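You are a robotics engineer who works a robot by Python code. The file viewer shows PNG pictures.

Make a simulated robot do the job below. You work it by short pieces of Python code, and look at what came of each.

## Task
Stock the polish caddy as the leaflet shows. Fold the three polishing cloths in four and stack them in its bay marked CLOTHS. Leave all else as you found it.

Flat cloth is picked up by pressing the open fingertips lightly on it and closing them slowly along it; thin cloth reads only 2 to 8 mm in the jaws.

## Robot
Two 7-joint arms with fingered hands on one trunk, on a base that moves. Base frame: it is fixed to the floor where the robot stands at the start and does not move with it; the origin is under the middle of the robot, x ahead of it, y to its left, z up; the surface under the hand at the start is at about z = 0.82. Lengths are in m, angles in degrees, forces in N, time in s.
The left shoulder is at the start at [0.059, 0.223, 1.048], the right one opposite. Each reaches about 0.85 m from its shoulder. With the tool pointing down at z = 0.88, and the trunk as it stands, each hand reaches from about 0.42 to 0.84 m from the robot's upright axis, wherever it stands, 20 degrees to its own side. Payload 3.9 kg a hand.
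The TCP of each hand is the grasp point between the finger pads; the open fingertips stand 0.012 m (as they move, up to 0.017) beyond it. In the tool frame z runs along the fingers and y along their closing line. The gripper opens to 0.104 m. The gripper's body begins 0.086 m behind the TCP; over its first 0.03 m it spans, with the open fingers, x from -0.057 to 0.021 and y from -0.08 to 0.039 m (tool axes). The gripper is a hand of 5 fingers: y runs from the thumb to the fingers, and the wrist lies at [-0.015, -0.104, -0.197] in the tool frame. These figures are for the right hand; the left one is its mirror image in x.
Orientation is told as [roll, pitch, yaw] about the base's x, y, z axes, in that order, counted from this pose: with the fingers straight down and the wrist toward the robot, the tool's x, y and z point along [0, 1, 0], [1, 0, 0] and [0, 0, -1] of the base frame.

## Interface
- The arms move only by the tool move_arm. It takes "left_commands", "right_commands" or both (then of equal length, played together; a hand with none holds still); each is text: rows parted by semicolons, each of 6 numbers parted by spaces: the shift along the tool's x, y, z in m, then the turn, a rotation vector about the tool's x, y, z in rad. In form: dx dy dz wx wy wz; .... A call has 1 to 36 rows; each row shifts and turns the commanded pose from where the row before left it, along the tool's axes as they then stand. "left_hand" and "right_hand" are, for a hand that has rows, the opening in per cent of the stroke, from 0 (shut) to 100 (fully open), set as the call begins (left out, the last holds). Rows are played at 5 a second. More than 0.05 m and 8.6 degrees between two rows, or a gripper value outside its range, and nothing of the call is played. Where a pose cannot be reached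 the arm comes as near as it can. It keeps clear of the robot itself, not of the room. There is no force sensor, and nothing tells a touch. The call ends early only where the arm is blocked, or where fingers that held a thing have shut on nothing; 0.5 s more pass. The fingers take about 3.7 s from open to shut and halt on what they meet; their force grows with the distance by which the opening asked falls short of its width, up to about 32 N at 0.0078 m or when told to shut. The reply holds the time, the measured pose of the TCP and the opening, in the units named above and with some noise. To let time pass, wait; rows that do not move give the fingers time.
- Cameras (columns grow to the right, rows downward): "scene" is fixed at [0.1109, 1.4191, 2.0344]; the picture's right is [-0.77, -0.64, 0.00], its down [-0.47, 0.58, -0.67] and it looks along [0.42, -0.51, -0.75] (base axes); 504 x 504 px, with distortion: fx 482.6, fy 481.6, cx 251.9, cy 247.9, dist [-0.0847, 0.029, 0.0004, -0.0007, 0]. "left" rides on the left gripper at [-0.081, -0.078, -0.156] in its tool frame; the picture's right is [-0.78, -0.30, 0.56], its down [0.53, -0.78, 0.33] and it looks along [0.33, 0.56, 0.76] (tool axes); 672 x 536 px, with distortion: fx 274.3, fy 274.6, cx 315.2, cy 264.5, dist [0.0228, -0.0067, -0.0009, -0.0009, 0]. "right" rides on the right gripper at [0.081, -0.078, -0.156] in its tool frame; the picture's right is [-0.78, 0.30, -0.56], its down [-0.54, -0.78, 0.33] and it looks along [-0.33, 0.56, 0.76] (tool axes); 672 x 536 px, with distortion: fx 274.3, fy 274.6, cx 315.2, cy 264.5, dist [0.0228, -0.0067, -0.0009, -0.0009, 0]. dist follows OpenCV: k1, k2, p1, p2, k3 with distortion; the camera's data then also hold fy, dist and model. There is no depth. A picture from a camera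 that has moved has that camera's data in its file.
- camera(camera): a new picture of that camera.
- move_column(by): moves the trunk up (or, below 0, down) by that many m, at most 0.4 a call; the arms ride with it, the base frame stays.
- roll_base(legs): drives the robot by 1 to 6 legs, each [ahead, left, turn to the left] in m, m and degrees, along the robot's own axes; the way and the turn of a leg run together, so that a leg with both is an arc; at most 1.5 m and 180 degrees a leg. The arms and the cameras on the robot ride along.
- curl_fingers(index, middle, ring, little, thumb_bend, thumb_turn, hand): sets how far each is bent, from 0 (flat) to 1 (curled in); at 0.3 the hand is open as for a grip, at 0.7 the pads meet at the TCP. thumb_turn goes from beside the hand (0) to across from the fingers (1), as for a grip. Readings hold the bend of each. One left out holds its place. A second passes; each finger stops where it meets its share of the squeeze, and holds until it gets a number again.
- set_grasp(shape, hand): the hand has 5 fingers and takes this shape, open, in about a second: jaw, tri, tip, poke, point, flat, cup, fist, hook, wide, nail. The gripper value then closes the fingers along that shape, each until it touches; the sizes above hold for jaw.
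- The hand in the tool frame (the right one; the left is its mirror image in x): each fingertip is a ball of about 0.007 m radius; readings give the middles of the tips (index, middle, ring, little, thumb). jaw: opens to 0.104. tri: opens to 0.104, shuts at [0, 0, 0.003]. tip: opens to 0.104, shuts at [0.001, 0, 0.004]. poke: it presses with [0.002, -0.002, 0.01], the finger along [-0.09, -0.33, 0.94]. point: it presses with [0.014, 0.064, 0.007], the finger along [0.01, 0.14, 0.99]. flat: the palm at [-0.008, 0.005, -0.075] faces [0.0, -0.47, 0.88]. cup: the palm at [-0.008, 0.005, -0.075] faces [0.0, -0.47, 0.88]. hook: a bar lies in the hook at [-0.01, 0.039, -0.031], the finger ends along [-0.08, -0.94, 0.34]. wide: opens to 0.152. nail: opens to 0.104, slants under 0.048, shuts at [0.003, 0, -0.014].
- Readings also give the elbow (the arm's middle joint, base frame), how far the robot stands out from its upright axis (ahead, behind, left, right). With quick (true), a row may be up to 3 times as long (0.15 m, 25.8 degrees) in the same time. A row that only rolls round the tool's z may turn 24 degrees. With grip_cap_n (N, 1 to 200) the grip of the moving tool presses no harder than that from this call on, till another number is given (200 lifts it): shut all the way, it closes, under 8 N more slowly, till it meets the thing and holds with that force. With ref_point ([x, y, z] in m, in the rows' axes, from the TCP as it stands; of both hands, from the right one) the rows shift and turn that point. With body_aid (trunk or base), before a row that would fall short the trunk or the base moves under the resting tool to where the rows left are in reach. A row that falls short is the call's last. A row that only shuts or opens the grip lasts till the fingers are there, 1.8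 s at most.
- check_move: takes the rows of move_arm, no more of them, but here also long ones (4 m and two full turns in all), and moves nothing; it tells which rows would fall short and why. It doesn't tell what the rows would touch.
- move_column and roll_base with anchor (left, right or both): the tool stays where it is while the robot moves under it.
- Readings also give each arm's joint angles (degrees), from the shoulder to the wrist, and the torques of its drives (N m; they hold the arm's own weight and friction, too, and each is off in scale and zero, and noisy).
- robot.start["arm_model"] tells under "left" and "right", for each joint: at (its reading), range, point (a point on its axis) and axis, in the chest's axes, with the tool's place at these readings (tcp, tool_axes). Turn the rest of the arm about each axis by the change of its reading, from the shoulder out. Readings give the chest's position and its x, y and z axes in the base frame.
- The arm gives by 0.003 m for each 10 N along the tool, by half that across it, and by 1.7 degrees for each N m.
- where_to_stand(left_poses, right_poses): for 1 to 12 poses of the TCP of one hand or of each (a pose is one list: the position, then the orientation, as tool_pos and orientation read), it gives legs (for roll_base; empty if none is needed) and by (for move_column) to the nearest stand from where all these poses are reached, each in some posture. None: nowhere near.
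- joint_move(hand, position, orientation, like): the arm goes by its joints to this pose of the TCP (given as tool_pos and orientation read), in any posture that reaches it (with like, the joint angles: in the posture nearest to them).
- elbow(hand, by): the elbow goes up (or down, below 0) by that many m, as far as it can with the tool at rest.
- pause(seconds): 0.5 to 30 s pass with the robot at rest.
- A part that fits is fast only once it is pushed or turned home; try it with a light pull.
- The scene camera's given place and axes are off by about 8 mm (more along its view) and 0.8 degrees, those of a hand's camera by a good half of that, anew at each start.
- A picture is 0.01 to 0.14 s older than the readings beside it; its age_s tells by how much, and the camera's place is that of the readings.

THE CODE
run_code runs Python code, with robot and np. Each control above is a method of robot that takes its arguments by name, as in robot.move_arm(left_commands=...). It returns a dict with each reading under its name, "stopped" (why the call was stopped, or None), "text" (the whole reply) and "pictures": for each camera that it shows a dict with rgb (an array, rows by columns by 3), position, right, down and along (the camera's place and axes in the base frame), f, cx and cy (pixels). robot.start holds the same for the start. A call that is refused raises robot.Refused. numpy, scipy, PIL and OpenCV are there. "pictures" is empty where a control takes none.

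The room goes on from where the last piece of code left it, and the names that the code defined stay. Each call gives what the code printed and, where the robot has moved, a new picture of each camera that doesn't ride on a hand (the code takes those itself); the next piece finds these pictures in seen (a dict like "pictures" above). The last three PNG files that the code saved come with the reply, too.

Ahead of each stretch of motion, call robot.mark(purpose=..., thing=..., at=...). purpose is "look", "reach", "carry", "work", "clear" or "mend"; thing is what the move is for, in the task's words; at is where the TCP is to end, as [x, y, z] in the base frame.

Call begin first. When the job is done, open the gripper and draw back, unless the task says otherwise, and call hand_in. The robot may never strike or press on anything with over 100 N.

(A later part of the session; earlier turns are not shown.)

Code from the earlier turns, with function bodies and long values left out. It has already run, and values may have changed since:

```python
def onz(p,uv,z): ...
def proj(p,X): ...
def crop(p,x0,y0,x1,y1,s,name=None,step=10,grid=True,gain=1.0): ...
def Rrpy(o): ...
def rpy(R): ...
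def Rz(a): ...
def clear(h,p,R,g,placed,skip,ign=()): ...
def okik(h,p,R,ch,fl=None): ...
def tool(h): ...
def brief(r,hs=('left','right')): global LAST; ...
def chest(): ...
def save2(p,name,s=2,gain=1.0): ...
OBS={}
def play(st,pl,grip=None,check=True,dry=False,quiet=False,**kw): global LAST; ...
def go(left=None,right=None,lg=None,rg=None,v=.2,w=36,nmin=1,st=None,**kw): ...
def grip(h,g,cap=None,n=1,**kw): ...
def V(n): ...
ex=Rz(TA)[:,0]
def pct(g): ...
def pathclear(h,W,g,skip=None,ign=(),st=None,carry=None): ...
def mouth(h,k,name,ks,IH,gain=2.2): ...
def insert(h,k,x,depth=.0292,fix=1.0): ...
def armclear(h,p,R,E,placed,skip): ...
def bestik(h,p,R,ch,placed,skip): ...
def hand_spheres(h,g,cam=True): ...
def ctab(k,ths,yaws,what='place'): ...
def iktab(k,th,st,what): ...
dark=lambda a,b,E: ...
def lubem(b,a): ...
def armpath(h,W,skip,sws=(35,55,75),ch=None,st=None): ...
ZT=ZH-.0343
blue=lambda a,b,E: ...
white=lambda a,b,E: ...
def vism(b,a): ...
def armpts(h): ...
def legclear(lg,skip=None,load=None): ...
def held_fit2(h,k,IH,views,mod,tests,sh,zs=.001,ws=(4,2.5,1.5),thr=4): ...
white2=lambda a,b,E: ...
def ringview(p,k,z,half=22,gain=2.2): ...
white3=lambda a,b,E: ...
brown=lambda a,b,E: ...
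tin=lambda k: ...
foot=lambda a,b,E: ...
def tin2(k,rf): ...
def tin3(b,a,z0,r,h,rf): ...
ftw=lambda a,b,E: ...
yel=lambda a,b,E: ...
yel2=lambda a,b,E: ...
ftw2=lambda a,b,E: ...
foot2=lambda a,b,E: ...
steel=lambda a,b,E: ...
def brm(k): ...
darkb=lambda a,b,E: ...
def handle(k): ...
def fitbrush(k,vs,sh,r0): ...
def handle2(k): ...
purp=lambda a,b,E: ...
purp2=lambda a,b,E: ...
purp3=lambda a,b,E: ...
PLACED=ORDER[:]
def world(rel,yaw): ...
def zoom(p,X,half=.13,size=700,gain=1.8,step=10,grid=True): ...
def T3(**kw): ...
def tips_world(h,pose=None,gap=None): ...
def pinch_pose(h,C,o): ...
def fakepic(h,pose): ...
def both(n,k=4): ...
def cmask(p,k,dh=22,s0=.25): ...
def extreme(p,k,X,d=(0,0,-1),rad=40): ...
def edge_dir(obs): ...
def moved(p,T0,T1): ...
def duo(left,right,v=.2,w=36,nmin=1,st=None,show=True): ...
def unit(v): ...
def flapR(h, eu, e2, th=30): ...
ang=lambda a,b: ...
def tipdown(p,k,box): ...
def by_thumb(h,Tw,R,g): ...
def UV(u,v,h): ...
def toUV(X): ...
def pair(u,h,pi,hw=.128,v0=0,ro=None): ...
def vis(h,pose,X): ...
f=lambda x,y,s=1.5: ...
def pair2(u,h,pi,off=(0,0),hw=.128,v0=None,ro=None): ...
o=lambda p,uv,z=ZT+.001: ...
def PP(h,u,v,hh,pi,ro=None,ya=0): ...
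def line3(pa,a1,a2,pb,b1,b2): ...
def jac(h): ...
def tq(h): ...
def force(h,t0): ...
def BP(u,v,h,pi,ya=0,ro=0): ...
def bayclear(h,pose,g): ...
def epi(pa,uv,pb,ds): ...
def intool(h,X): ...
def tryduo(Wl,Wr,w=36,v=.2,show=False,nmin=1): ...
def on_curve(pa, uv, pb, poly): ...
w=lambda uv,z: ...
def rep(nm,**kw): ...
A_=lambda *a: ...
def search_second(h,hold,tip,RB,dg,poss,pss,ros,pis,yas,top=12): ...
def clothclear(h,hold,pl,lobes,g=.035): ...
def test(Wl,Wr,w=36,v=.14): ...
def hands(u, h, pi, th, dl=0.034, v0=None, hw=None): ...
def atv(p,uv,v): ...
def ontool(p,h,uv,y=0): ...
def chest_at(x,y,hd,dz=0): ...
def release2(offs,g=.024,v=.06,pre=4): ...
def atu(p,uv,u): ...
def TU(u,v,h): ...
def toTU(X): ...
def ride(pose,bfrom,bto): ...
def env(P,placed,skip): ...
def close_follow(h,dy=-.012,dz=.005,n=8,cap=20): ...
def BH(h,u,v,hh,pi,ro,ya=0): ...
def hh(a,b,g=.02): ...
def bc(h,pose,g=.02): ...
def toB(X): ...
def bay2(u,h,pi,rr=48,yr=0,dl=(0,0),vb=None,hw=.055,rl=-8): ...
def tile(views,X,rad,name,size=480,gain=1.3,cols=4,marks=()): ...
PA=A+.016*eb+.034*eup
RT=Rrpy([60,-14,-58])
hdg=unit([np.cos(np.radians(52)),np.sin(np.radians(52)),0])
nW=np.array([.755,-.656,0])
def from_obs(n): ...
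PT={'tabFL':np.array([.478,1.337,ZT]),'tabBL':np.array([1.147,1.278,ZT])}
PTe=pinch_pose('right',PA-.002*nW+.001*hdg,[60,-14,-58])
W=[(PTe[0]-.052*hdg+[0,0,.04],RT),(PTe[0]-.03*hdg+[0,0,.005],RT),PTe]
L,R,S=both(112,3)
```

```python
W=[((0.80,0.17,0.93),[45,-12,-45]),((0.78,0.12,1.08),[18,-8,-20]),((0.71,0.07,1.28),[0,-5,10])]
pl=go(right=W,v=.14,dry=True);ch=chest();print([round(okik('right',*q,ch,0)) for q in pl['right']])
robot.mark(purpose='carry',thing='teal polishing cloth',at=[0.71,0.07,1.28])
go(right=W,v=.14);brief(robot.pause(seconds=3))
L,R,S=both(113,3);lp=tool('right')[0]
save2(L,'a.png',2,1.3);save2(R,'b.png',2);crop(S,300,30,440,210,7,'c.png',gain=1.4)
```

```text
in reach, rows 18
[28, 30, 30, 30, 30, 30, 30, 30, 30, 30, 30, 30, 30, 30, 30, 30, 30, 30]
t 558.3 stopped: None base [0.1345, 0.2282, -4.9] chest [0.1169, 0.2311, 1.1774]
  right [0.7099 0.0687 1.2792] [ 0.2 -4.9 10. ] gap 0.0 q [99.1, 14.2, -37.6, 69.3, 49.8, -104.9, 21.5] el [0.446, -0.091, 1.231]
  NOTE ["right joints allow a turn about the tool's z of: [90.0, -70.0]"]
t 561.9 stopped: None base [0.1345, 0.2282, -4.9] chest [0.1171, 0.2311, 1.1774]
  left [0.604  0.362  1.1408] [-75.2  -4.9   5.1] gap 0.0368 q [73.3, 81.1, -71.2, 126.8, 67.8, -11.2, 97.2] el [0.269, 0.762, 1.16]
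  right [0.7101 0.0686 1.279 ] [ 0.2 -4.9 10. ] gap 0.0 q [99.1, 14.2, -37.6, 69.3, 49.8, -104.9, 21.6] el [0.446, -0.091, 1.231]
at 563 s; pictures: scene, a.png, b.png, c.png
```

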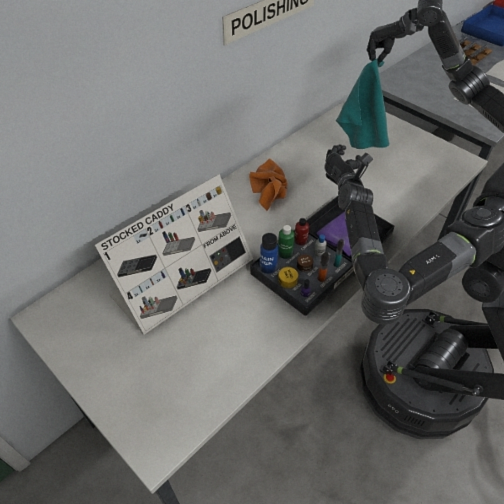

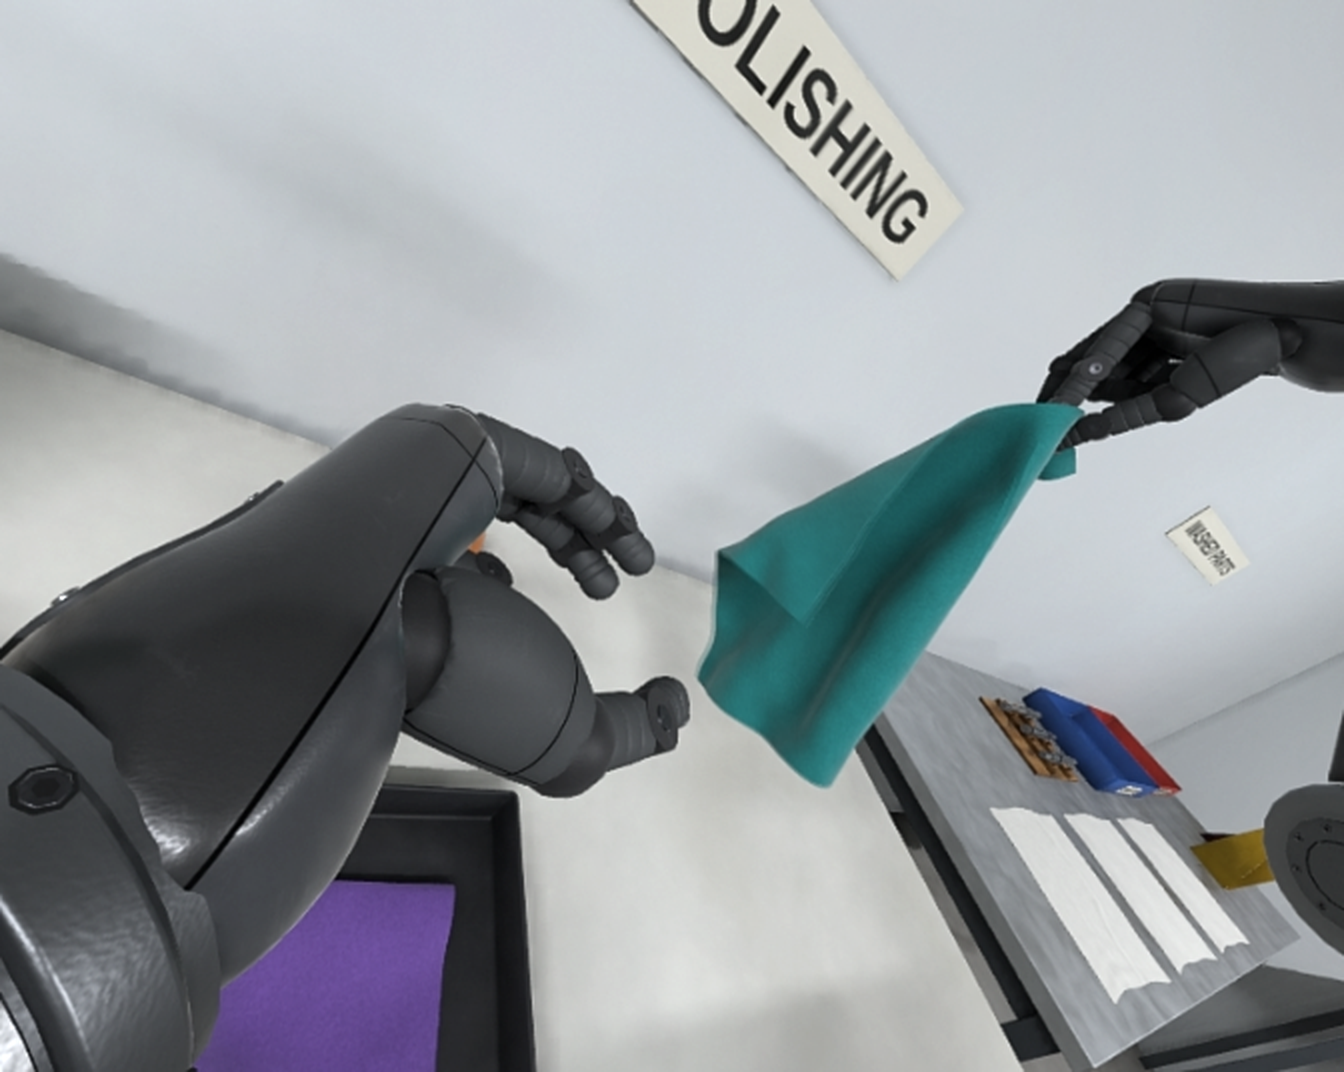

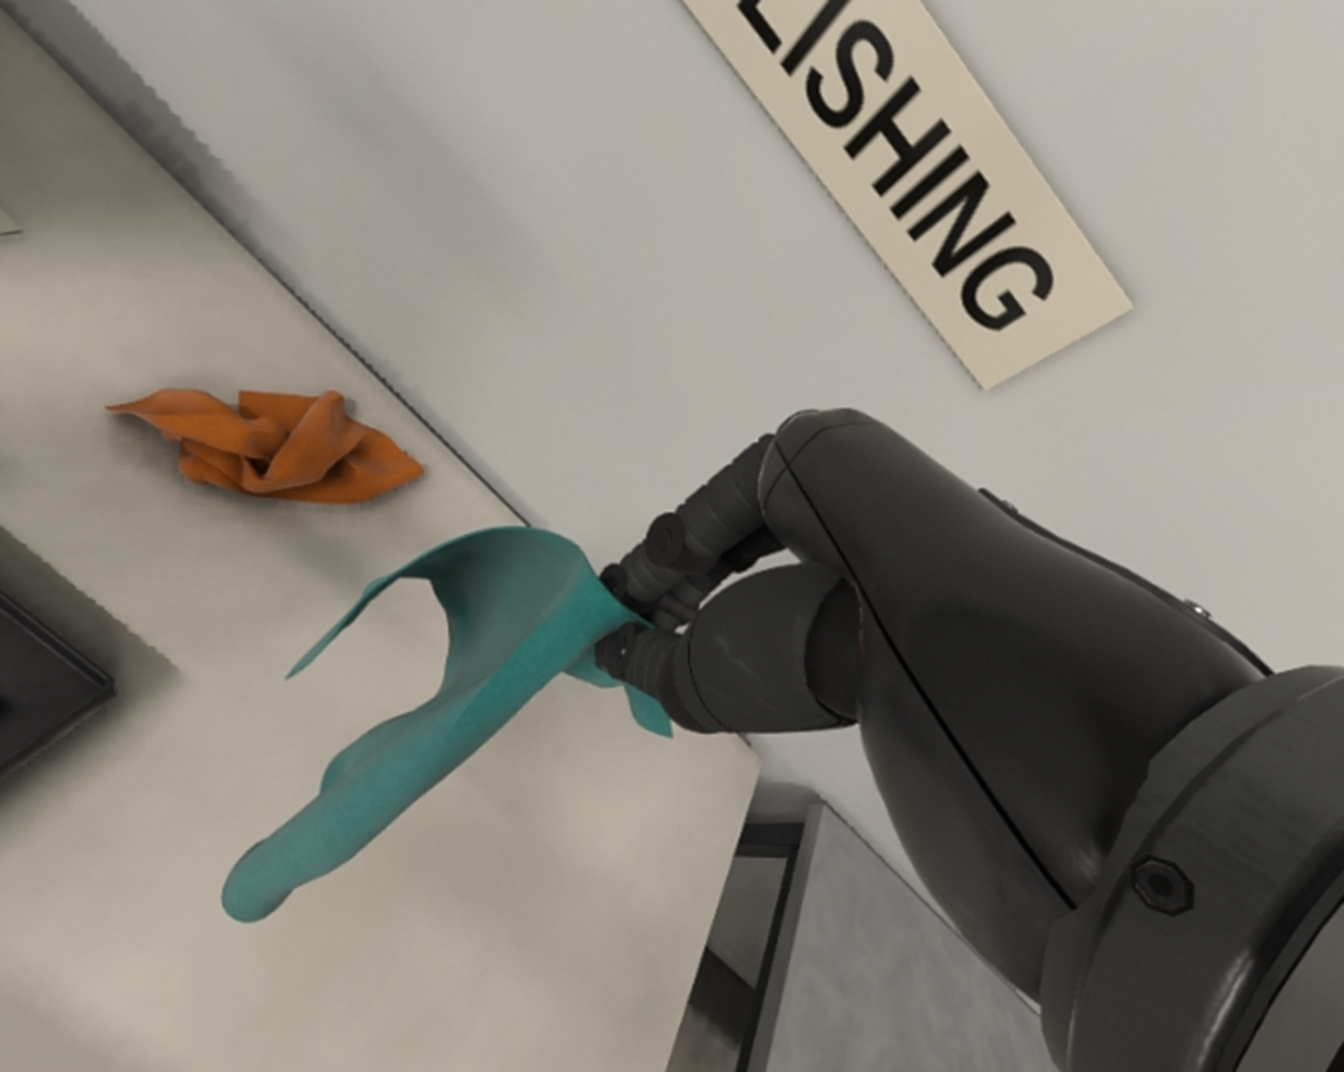

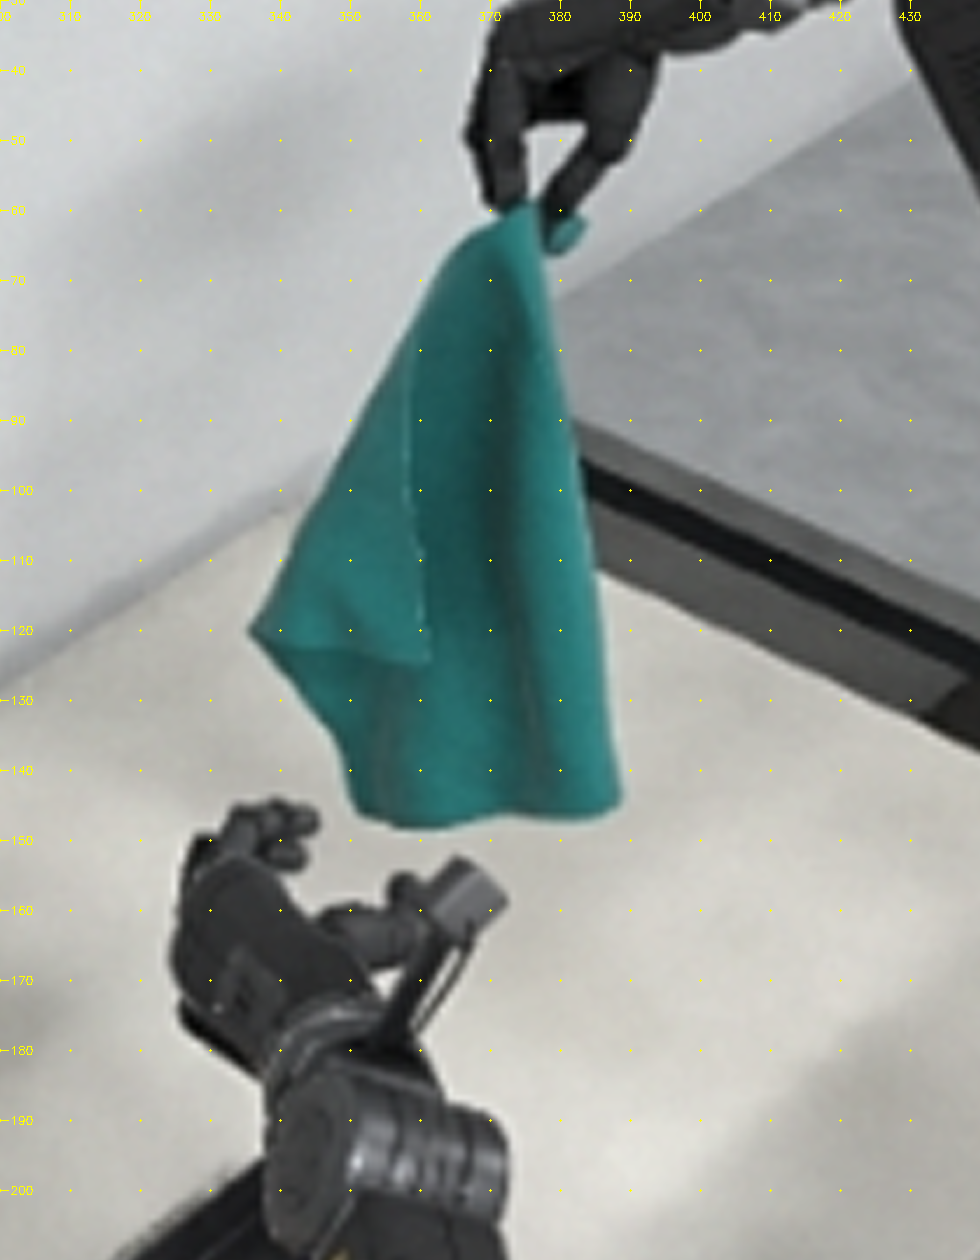

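```python
crop(L,340,185,560,410,6,'a.png',gain=1.5);crop(R,100,245,350,470,6,'b.png',gain=1.2)
K=rep('K',L113=(403,312.5),R113=(143,340),S113=(361.3,124.6))
lobe=rep('lobe',L113=(360,276),S113=(335.5,120))
Redge=[(143,340),(160,322),(177,305),(186,291),(205,282),(225,270),(255,263),(280,267),(293,280),(305,298)]
for uv in[(410,302),(420,285),(435,262),(455,235),(475,216)]: print(uv,on_curve(L,uv,R,Redge))
for uv in[(392,303),(380,292),(368,281)]: print(uv,on_curve(L,uv,R,[(143,340),(160,324),(180,305),(195,291),(205,288),(215,290)]))
c1=rep('l2',L113=(349,338),S113=(351,146));c2=rep('l3',L113=(413,393),S113=(388.5,145),R113=(120,457))
```

```text
K [0.6786 0.1429 1.0963] err 2.2 rel [-0.031  0.074 -0.183] d 0.2
lobe [0.7925 0.1168 1.0508] err 0.1 rel [ 0.082  0.048 -0.228] d 0.247
(410, 302) (array([0.6796, 0.1429, 1.1143]), np.float64(0.1778899055528364))
(420, 285) (array([0.69  , 0.1418, 1.1389]), np.float64(0.28123085120410884))
(435, 262) (array([0.7024, 0.1406, 1.1728]), np.float64(0.16219847230145928))
(455, 235) (array([0.7172, 0.134 , 1.2123]), np.float64(0.07161588513631728))
(475, 216) (array([0.7258, 0.1227, 1.2437]), np.float64(0.11947466760985302))
(392, 303) (array([0.6958, 0.1431, 1.0905]), np.float64(0.25219968545952937))
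(380, 292) (array([0.7234, 0.1423, 1.0822]), np.float64(0.08678188101573686))
(368, 281) (array([0.7544, 0.1414, 1.0728]), np.float64(0.16430334427746615))
l2 [0.73   0.0865 0.951 ] err 0.0 rel [ 0.02   0.018 -0.328] d 0.329
l3 [0.5967 0.0806 1.0169] err 1.0 rel [-0.113  0.012 -0.262] d 0.286
at 563 s; pictures: a.png, b.png
```

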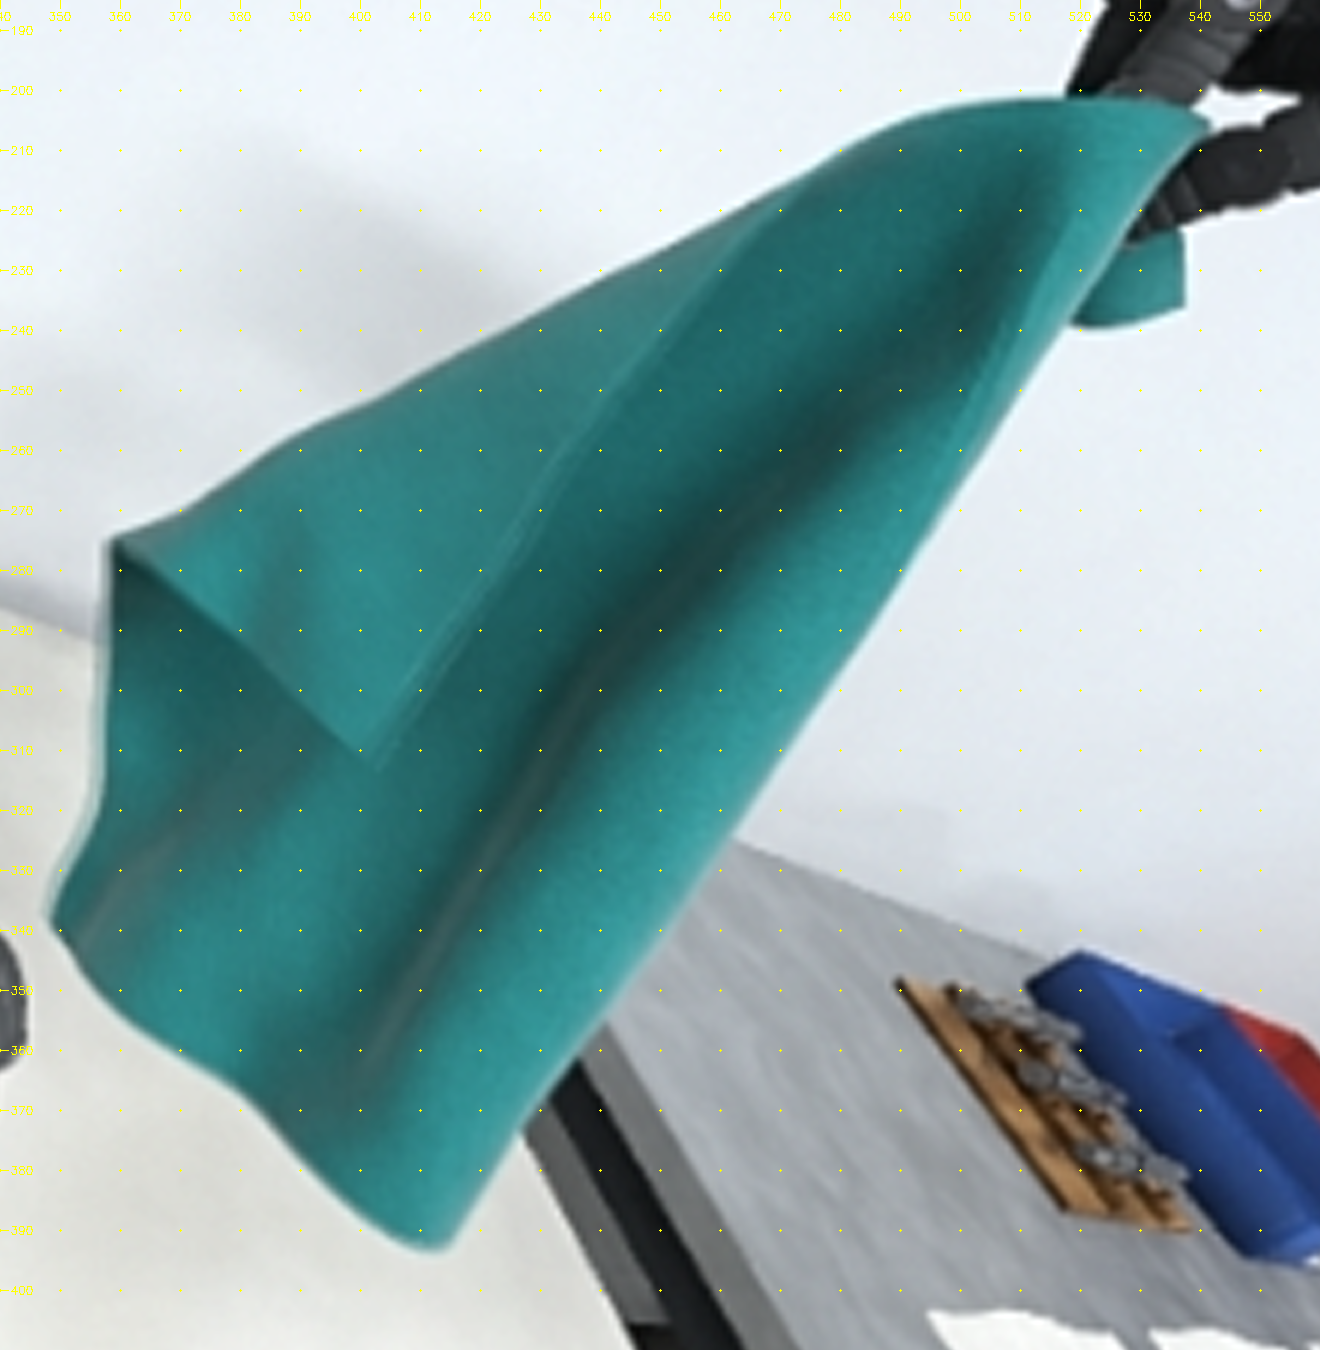

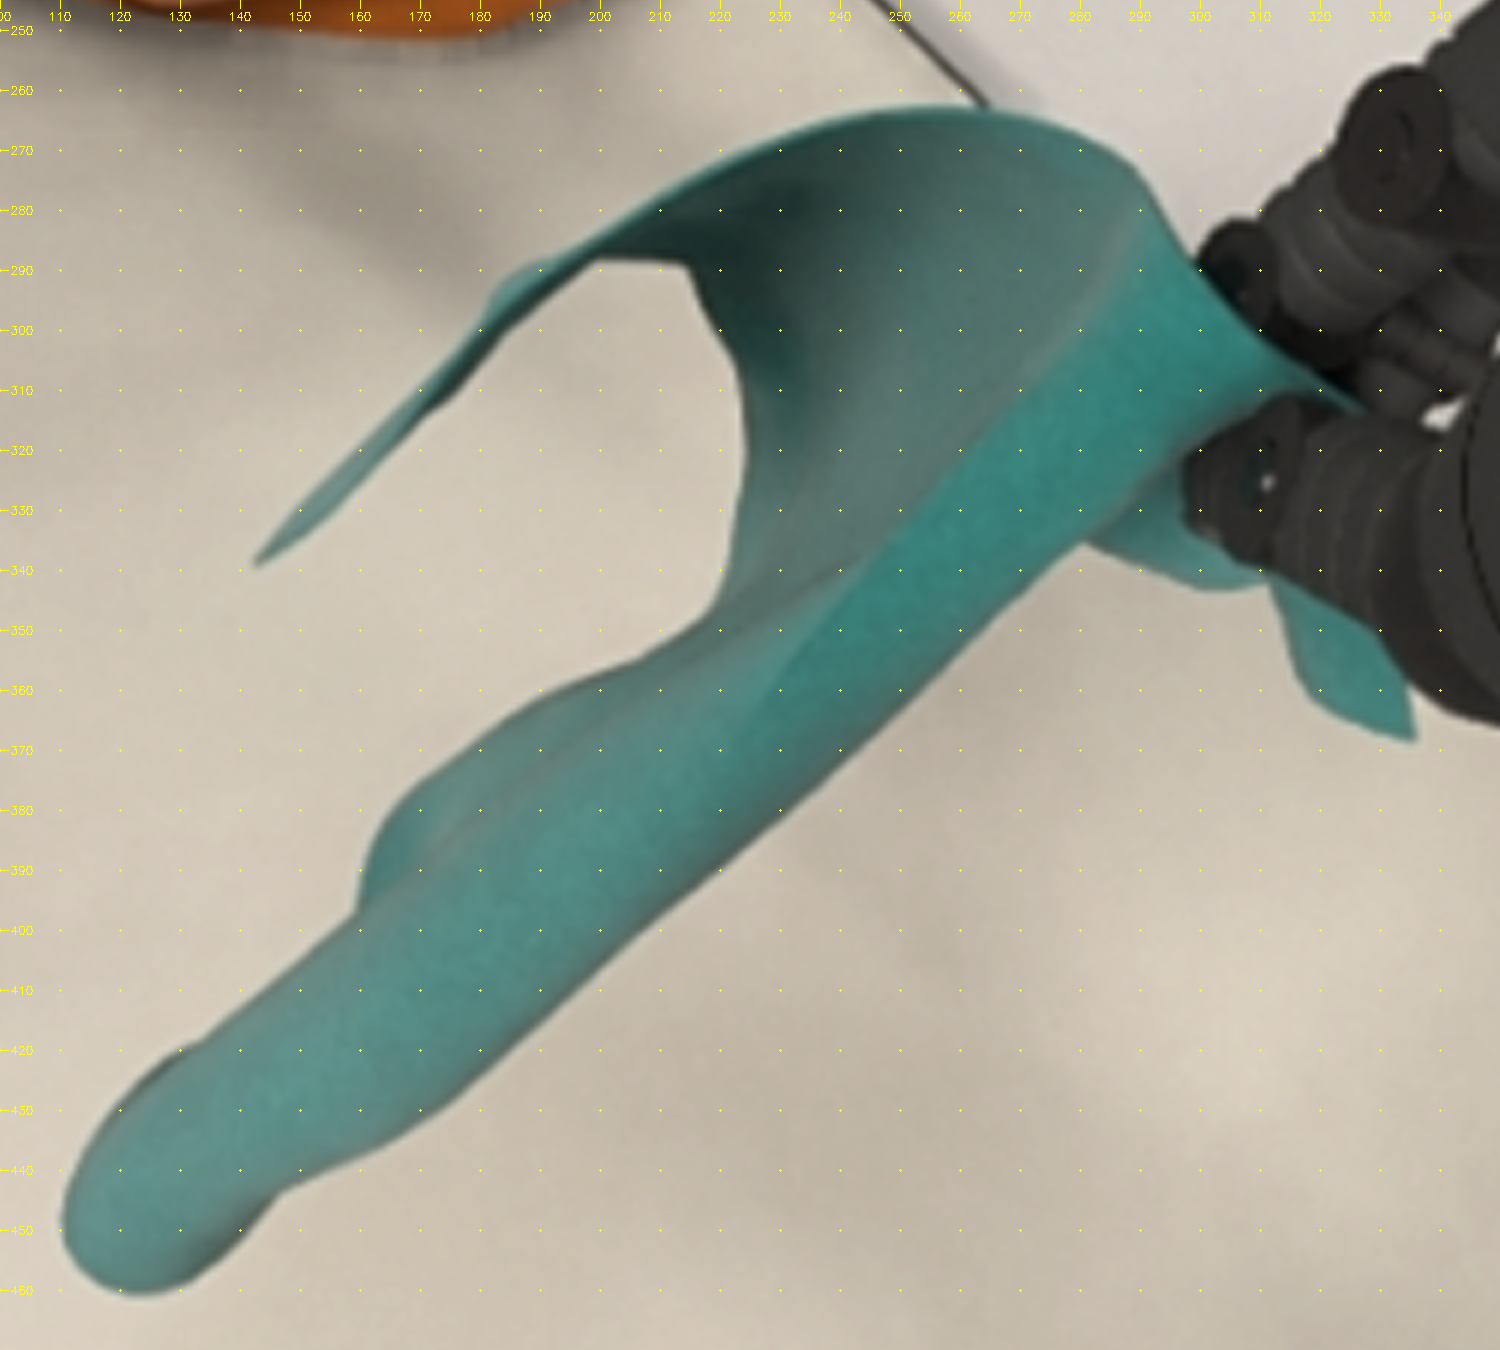

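```python
e2=unit([.955,-.01,-.30]);eu=unit([.29,-.03,.955]);RB,dg=flapR('left',eu,e2,2);print(rpy(RB))
search_second('left','right',K,RB,dg,[(.71,.07,1.28),(.74,.10,1.28),(.76,.05,1.28),(.74,.02,1.26),(.72,.12,1.26)],[-25,-35,-45,-55],[-66,-72],[-8,0],[35,45,55,65],top=12)
tipA=rep('A',L113=(537.5,236),R113=(336,368));print(intool('right',tipA))
```

```text
[-74.8206  -1.4762  88.9362]
(32, 25, 17, (0.74, 0.1, 1.28), -35, -72, 0, 55, 2, 3)
(32, 30, 12, (0.74, 0.1, 1.28), -45, -72, 0, 45, 2, 3)
(32, 22, 22, (0.76, 0.05, 1.28), -35, -72, 0, 55, 2, 3)
(32, 26, 17, (0.76, 0.05, 1.28), -45, -72, 0, 45, 2, 3)
(32, 29, 13, (0.76, 0.05, 1.28), -55, -72, 0, 35, 2, 3)
(32, 23, 15, (0.74, 0.02, 1.26), -45, -72, 0, 45, 2, 3)
(32, 25, 14, (0.72, 0.12, 1.26), -35, -72, 0, 55, 2, 3)
(30, 21, 14, (0.71, 0.07, 1.28), -35, -72, 0, 55, 2, 3)
(30, 26, 10, (0.74, 0.02, 1.26), -55, -72, 0, 35, 2, 3)
(29, 29, 12, (0.74, 0.1, 1.28), -45, -66, 0, 45, 2, 9)
(29, 28, 17, (0.76, 0.05, 1.28), -45, -66, 0, 45, 2, 9)
(29, 30, 13, (0.76, 0.05, 1.28), -55, -66, 0, 35, 2, 9)
A [0.6933 0.0341 1.2737] err 0.6 rel [-0.017 -0.035 -0.005] d 0.039
[-0.0312 -0.0228  0.0033]
at 563 s; pictures: none, as the robot has not moved
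```

```python
hp,hR=tool('right');pos=np.array([.755,.06,1.28]);Q=Rz(-42)
Kp=K+.018*e2+.018*eu;Bn=pos+Q@(Kp-hp);Rl=Rrpy([-70,0,48]);SOl=(Bn-.065*Rl[:,2],Rl);print(Bn,SOl[0],vis('left',SOl,pos+Q@(K-hp)))
Wl=[((0.665,0.27,1.14),[-64,-3,24]),SOl];Wr=[(pos,Q@hR)]
x=tryduo(Wl,Wr,w=28,v=.12,show=True)
clothclear('left','right',x[1],[K,lobe,c1,c2],g=.03)
print([round(clear('left',*q,.03,PLACED,None)[0],3) for q in x[1]['left']]);armpath('left',Wl+[(Bn,Rl)],None,sws=(35,55,75,95))
```

```text
[0.7975 0.1207 1.1091] [0.7521 0.1616 1.1313] ([328, 335], 'hand')
dist [334, 320, 303, 286, 270, 254, 239, 225, 212, 200, 190, 183, 180]
clear 124 rows 13
{'left': [17, 16, 15, 16, 17, 19, 21, 24, 28, 30, 30, 30, 29], 'right': [30, 30, 30, 30, 28, 26, 25, 23, 21, 20, 19, 18, 17]}
ok rows 13 dist 0.18 0.334
cloth [212, 198, 180, 163, 147, 131, 116, 100, 83, 68, 53, 40, 35]
[np.float64(0.151), np.float64(0.158), np.float64(0.17), np.float64(0.184), np.float64(0.201), np.float64(0.218), np.float64(0.229), np.float64(0.24), np.float64(0.239), np.float64(0.238), np.float64(0.238), np.float64(0.239), np.float64(0.24)]
arm {35: (7, 15), 55: (19, 15), 75: (89, 15), 95: (144, 4)}
at 563 s; pictures: scene
```

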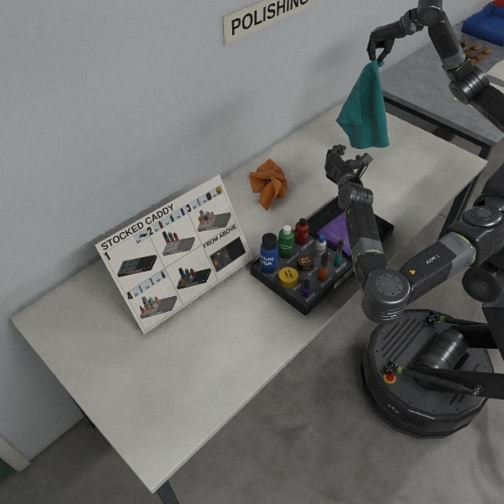

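```python
robot.mark(purpose='reach',thing='second corner of the teal polishing cloth',at=Bn.round(3).tolist())
play(*x,{'left':pct(.03)});brief(robot.pause(seconds=2.5))
L,R,S=both(114,3);lp=tool('right')[0]
save2(L,'a.png',2,1.3);save2(R,'b.png',2);crop(S,280,30,420,210,7,'c.png',gain=1.4)
```

```text
t 567.2 stopped: None base [0.1345, 0.2282, -4.9] chest [0.118, 0.2296, 1.1788]
  left [0.7524 0.1628 1.1313] [-70.   -0.2  47.8] gap 0.0279 q [76.6, 16.6, -69.9, 100.4, 5.3, -86.1, 148.1] el [0.489, 0.498, 1.099]
  right [0.7544 0.0592 1.28  ] [  0.2  -5.  -31.9] gap 0.0 q [110.7, 5.3, -59.2, 48.2, 40.9, -106.1, 53.4] el [0.441, -0.035, 1.292]
  NOTE ["left joints allow a turn about the tool's z of: [220.0, -100.0]", "right joints allow a turn about the tool's z of: [30.0, -80.0]"]
t 570.4 stopped: None base [0.1345, 0.2282, -4.9] chest [0.118, 0.2295, 1.1788]
  left [0.7524 0.1628 1.1313] [-70.   -0.2  47.8] gap 0.0279 q [76.6, 16.6, -69.9, 100.4, 5.3, -86.1, 148.1] el [0.489, 0.498, 1.099]
  right [0.7544 0.0592 1.2801] [  0.2  -5.  -31.9] gap 0.0 q [110.7, 5.3, -59.2, 48.2, 40.9, -106.1, 53.4] el [0.441, -0.035, 1.292]
at 570 s; pictures: scene, a.png, b.png, c.png
```

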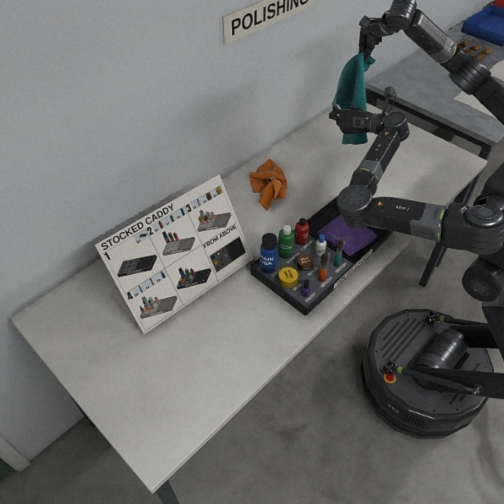

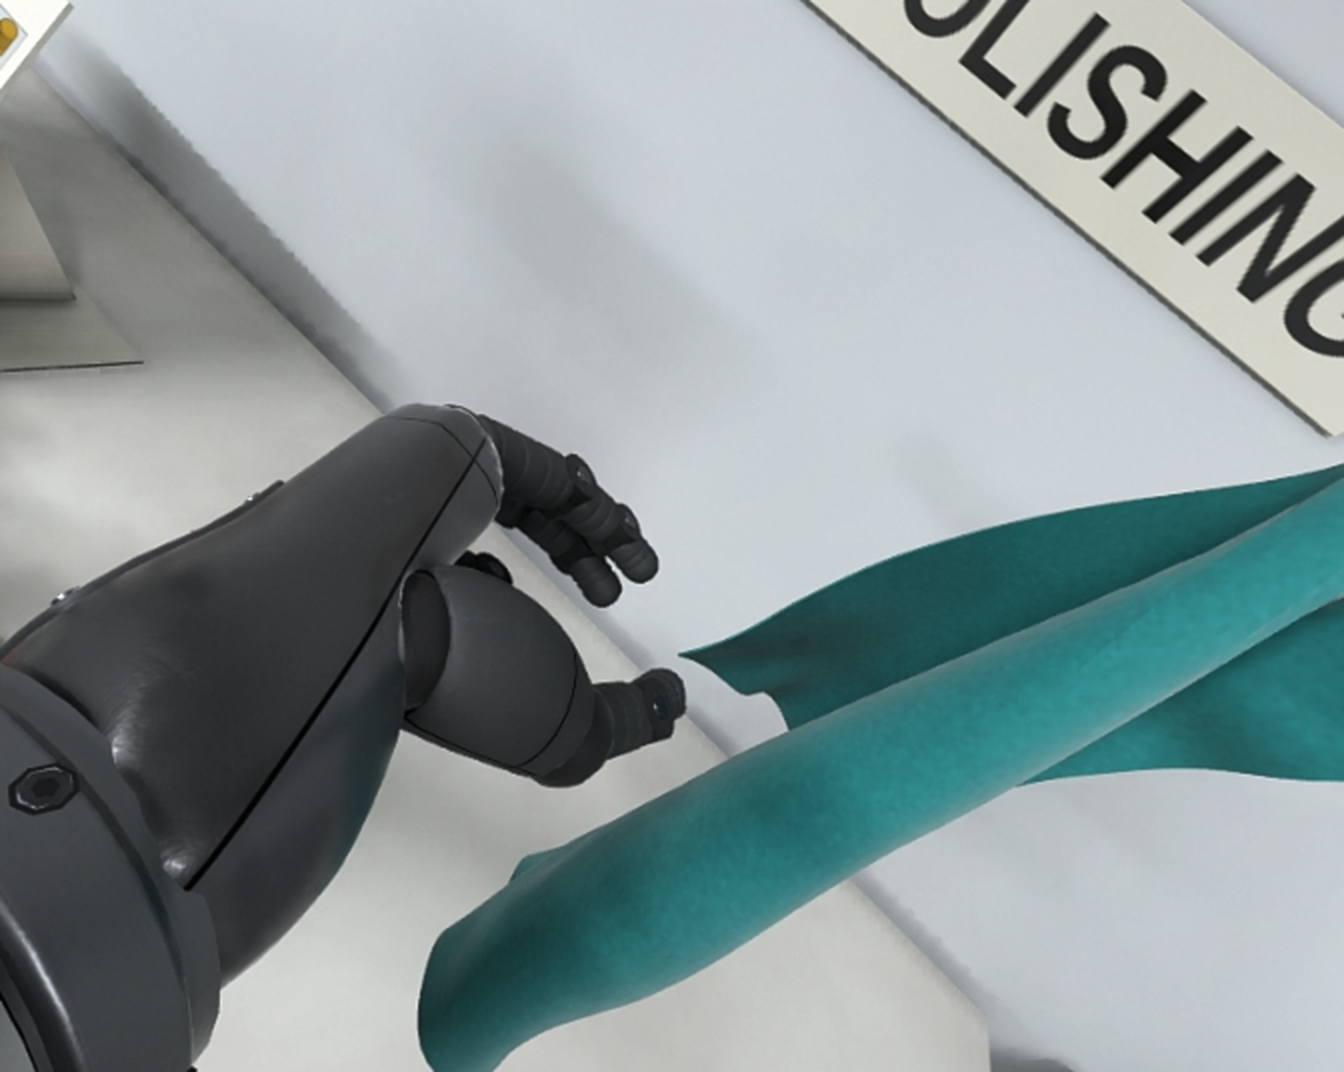

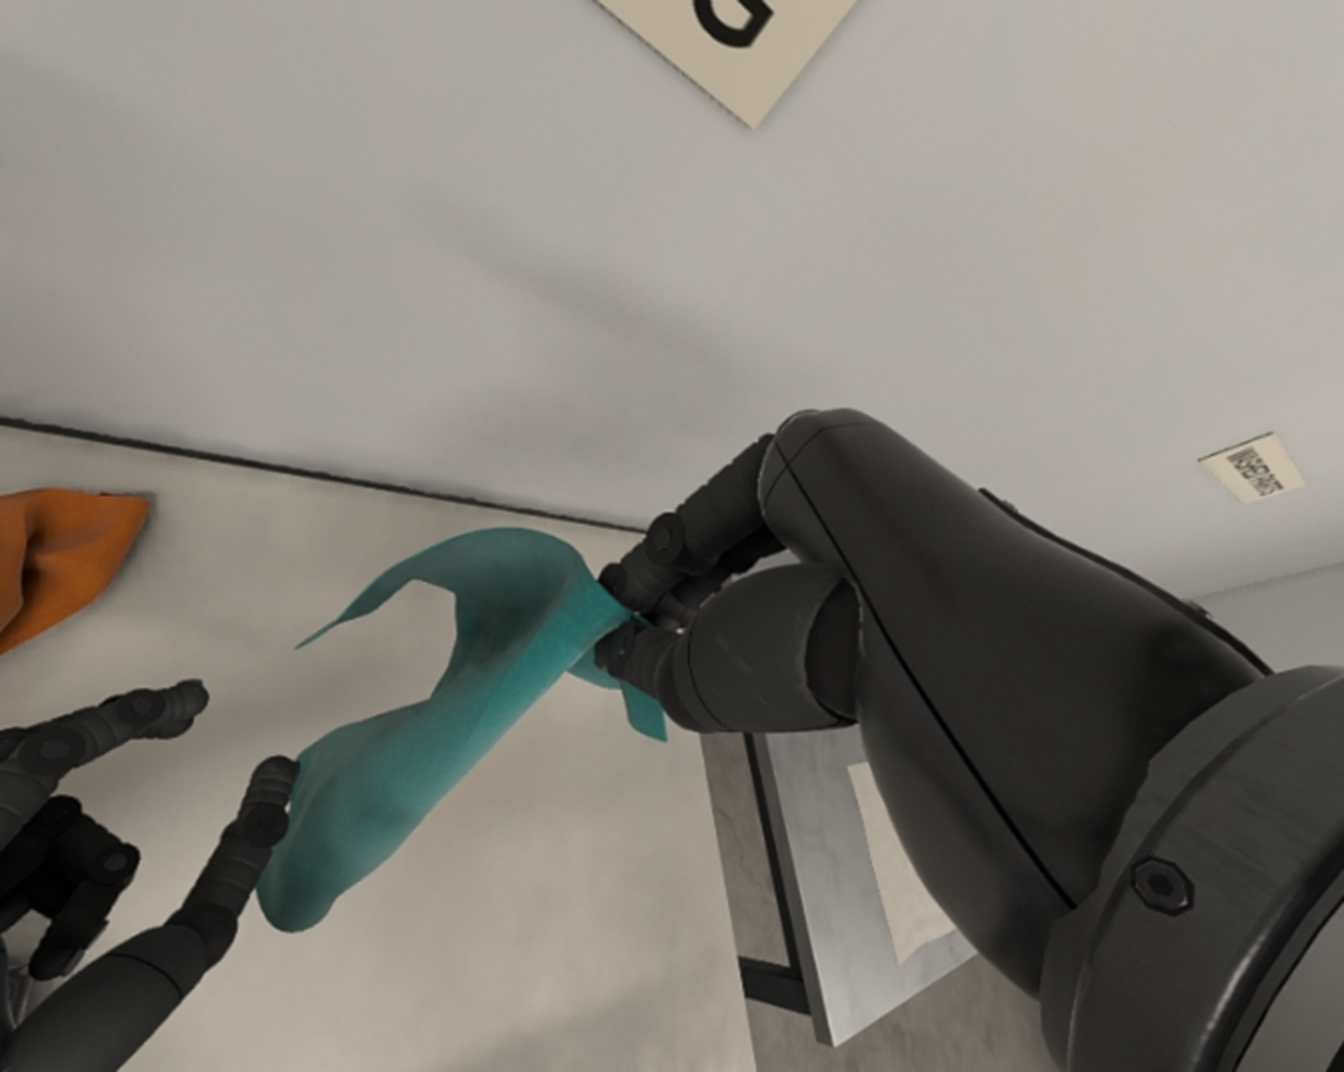

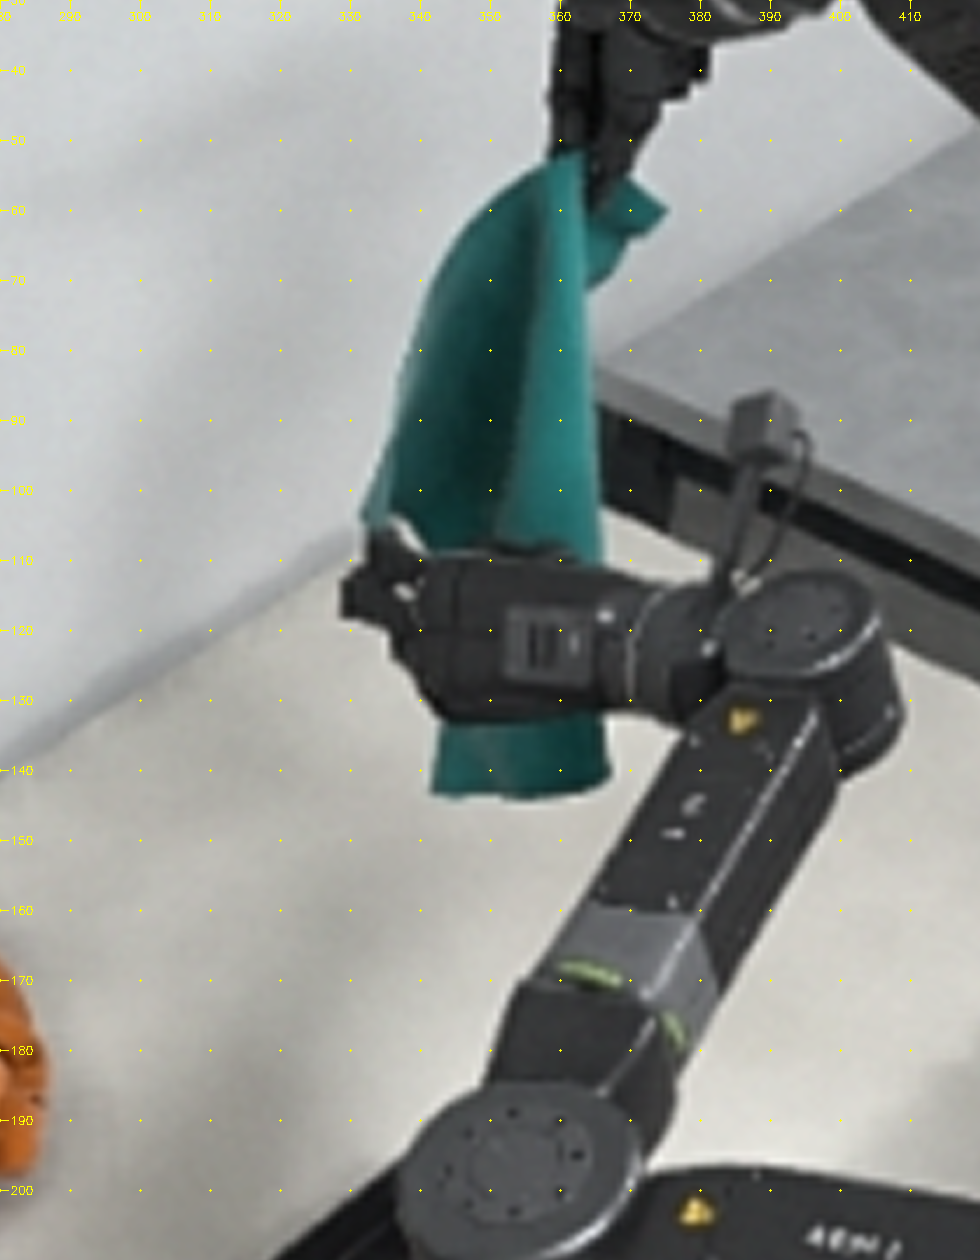

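```python
K=rep('K',L114=(339,327.5),R114=(146.5,325));print(intool('left',K))
Rup=[(146.5,325),(165,312),(178,297),(195,283),(225,269),(255,264)];Rhem=[(146.5,325),(168,312),(188,304),(207,289),(227,297)]
for uv in[(360,321),(385,307),(420,290),(470,272)]: X,e=on_curve(L,uv,R,Rup);print('up',intool('left',X).round(3),round(e,1))
for uv in[(352,335),(370,346),(385,348)]: X,e=on_curve(L,uv,R,Rhem);print('hem',intool('left',X).round(3),round(e,1))
l3=rep('l3',L114=(225,520),R114=(145,462),S114=(366,141))
print([intool('left',lp+(l3-lp)*t).round(3).tolist() for t in(.3,.5,.7,.9)])
tw=tips_world('left');print(proj(R,tw))
```

```text
K [0.7972 0.132  1.0972] err 0.1 rel [ 0.043  0.073 -0.183] d 0.201
[0.0137 0.0072 0.0623]
up [-0.006  0.004  0.064] 0.1
up [-0.032  0.001  0.057] 0.1
up [-0.061 -0.     0.058] 0.1
up [-0.096 -0.008  0.055] 0.1
hem [0.013 0.003 0.083] 0.1
hem [ 0.01  -0.006  0.108] 0.1
hem [ 0.002 -0.01   0.124] 0.1
l3 [0.6668 0.1201 1.0238] err 5.9 rel [-0.088  0.061 -0.256] d 0.278
[[-0.081, -0.079, 0.012], [-0.026, -0.082, 0.01], [0.03, -0.085, 0.008], [0.085, -0.088, 0.005]]
[[ 87.7301 348.2827]
 [ 82.7037 357.9429]
 [133.4731 385.5259]]
at 570 s; pictures: none, as the robot has not moved
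```

```python
p0,R0=tool('left');W=[(p0+R0@np.array([-.004,.002,.0755]),R0)]
robot.mark(purpose='reach',thing='second corner of the teal polishing cloth',at=W[0][0].round(3).tolist())
go(left=W,v=.07)
L,R,S=both(115,1)
crop(L,240,220,480,420,6,'a.png',gain=1.5);crop(R,80,240,330,440,6,'b.png',gain=1.3)
```

```text
t 572.5 stopped: None base [0.1345, 0.2282, -4.9] chest [0.1183, 0.2291, 1.178]
  left [0.8069 0.1153 1.1092] [-70.   -0.2  47.7] gap 0.0279 q [77.3, 7.2, -71.5, 80.8, 2.7, -75.6, 148.7] el [0.493, 0.444, 1.1]
  NOTE ["left joints allow a turn about the tool's z of: [130.0, -100.0]"]
at 574 s; pictures: scene, a.png, b.png
```

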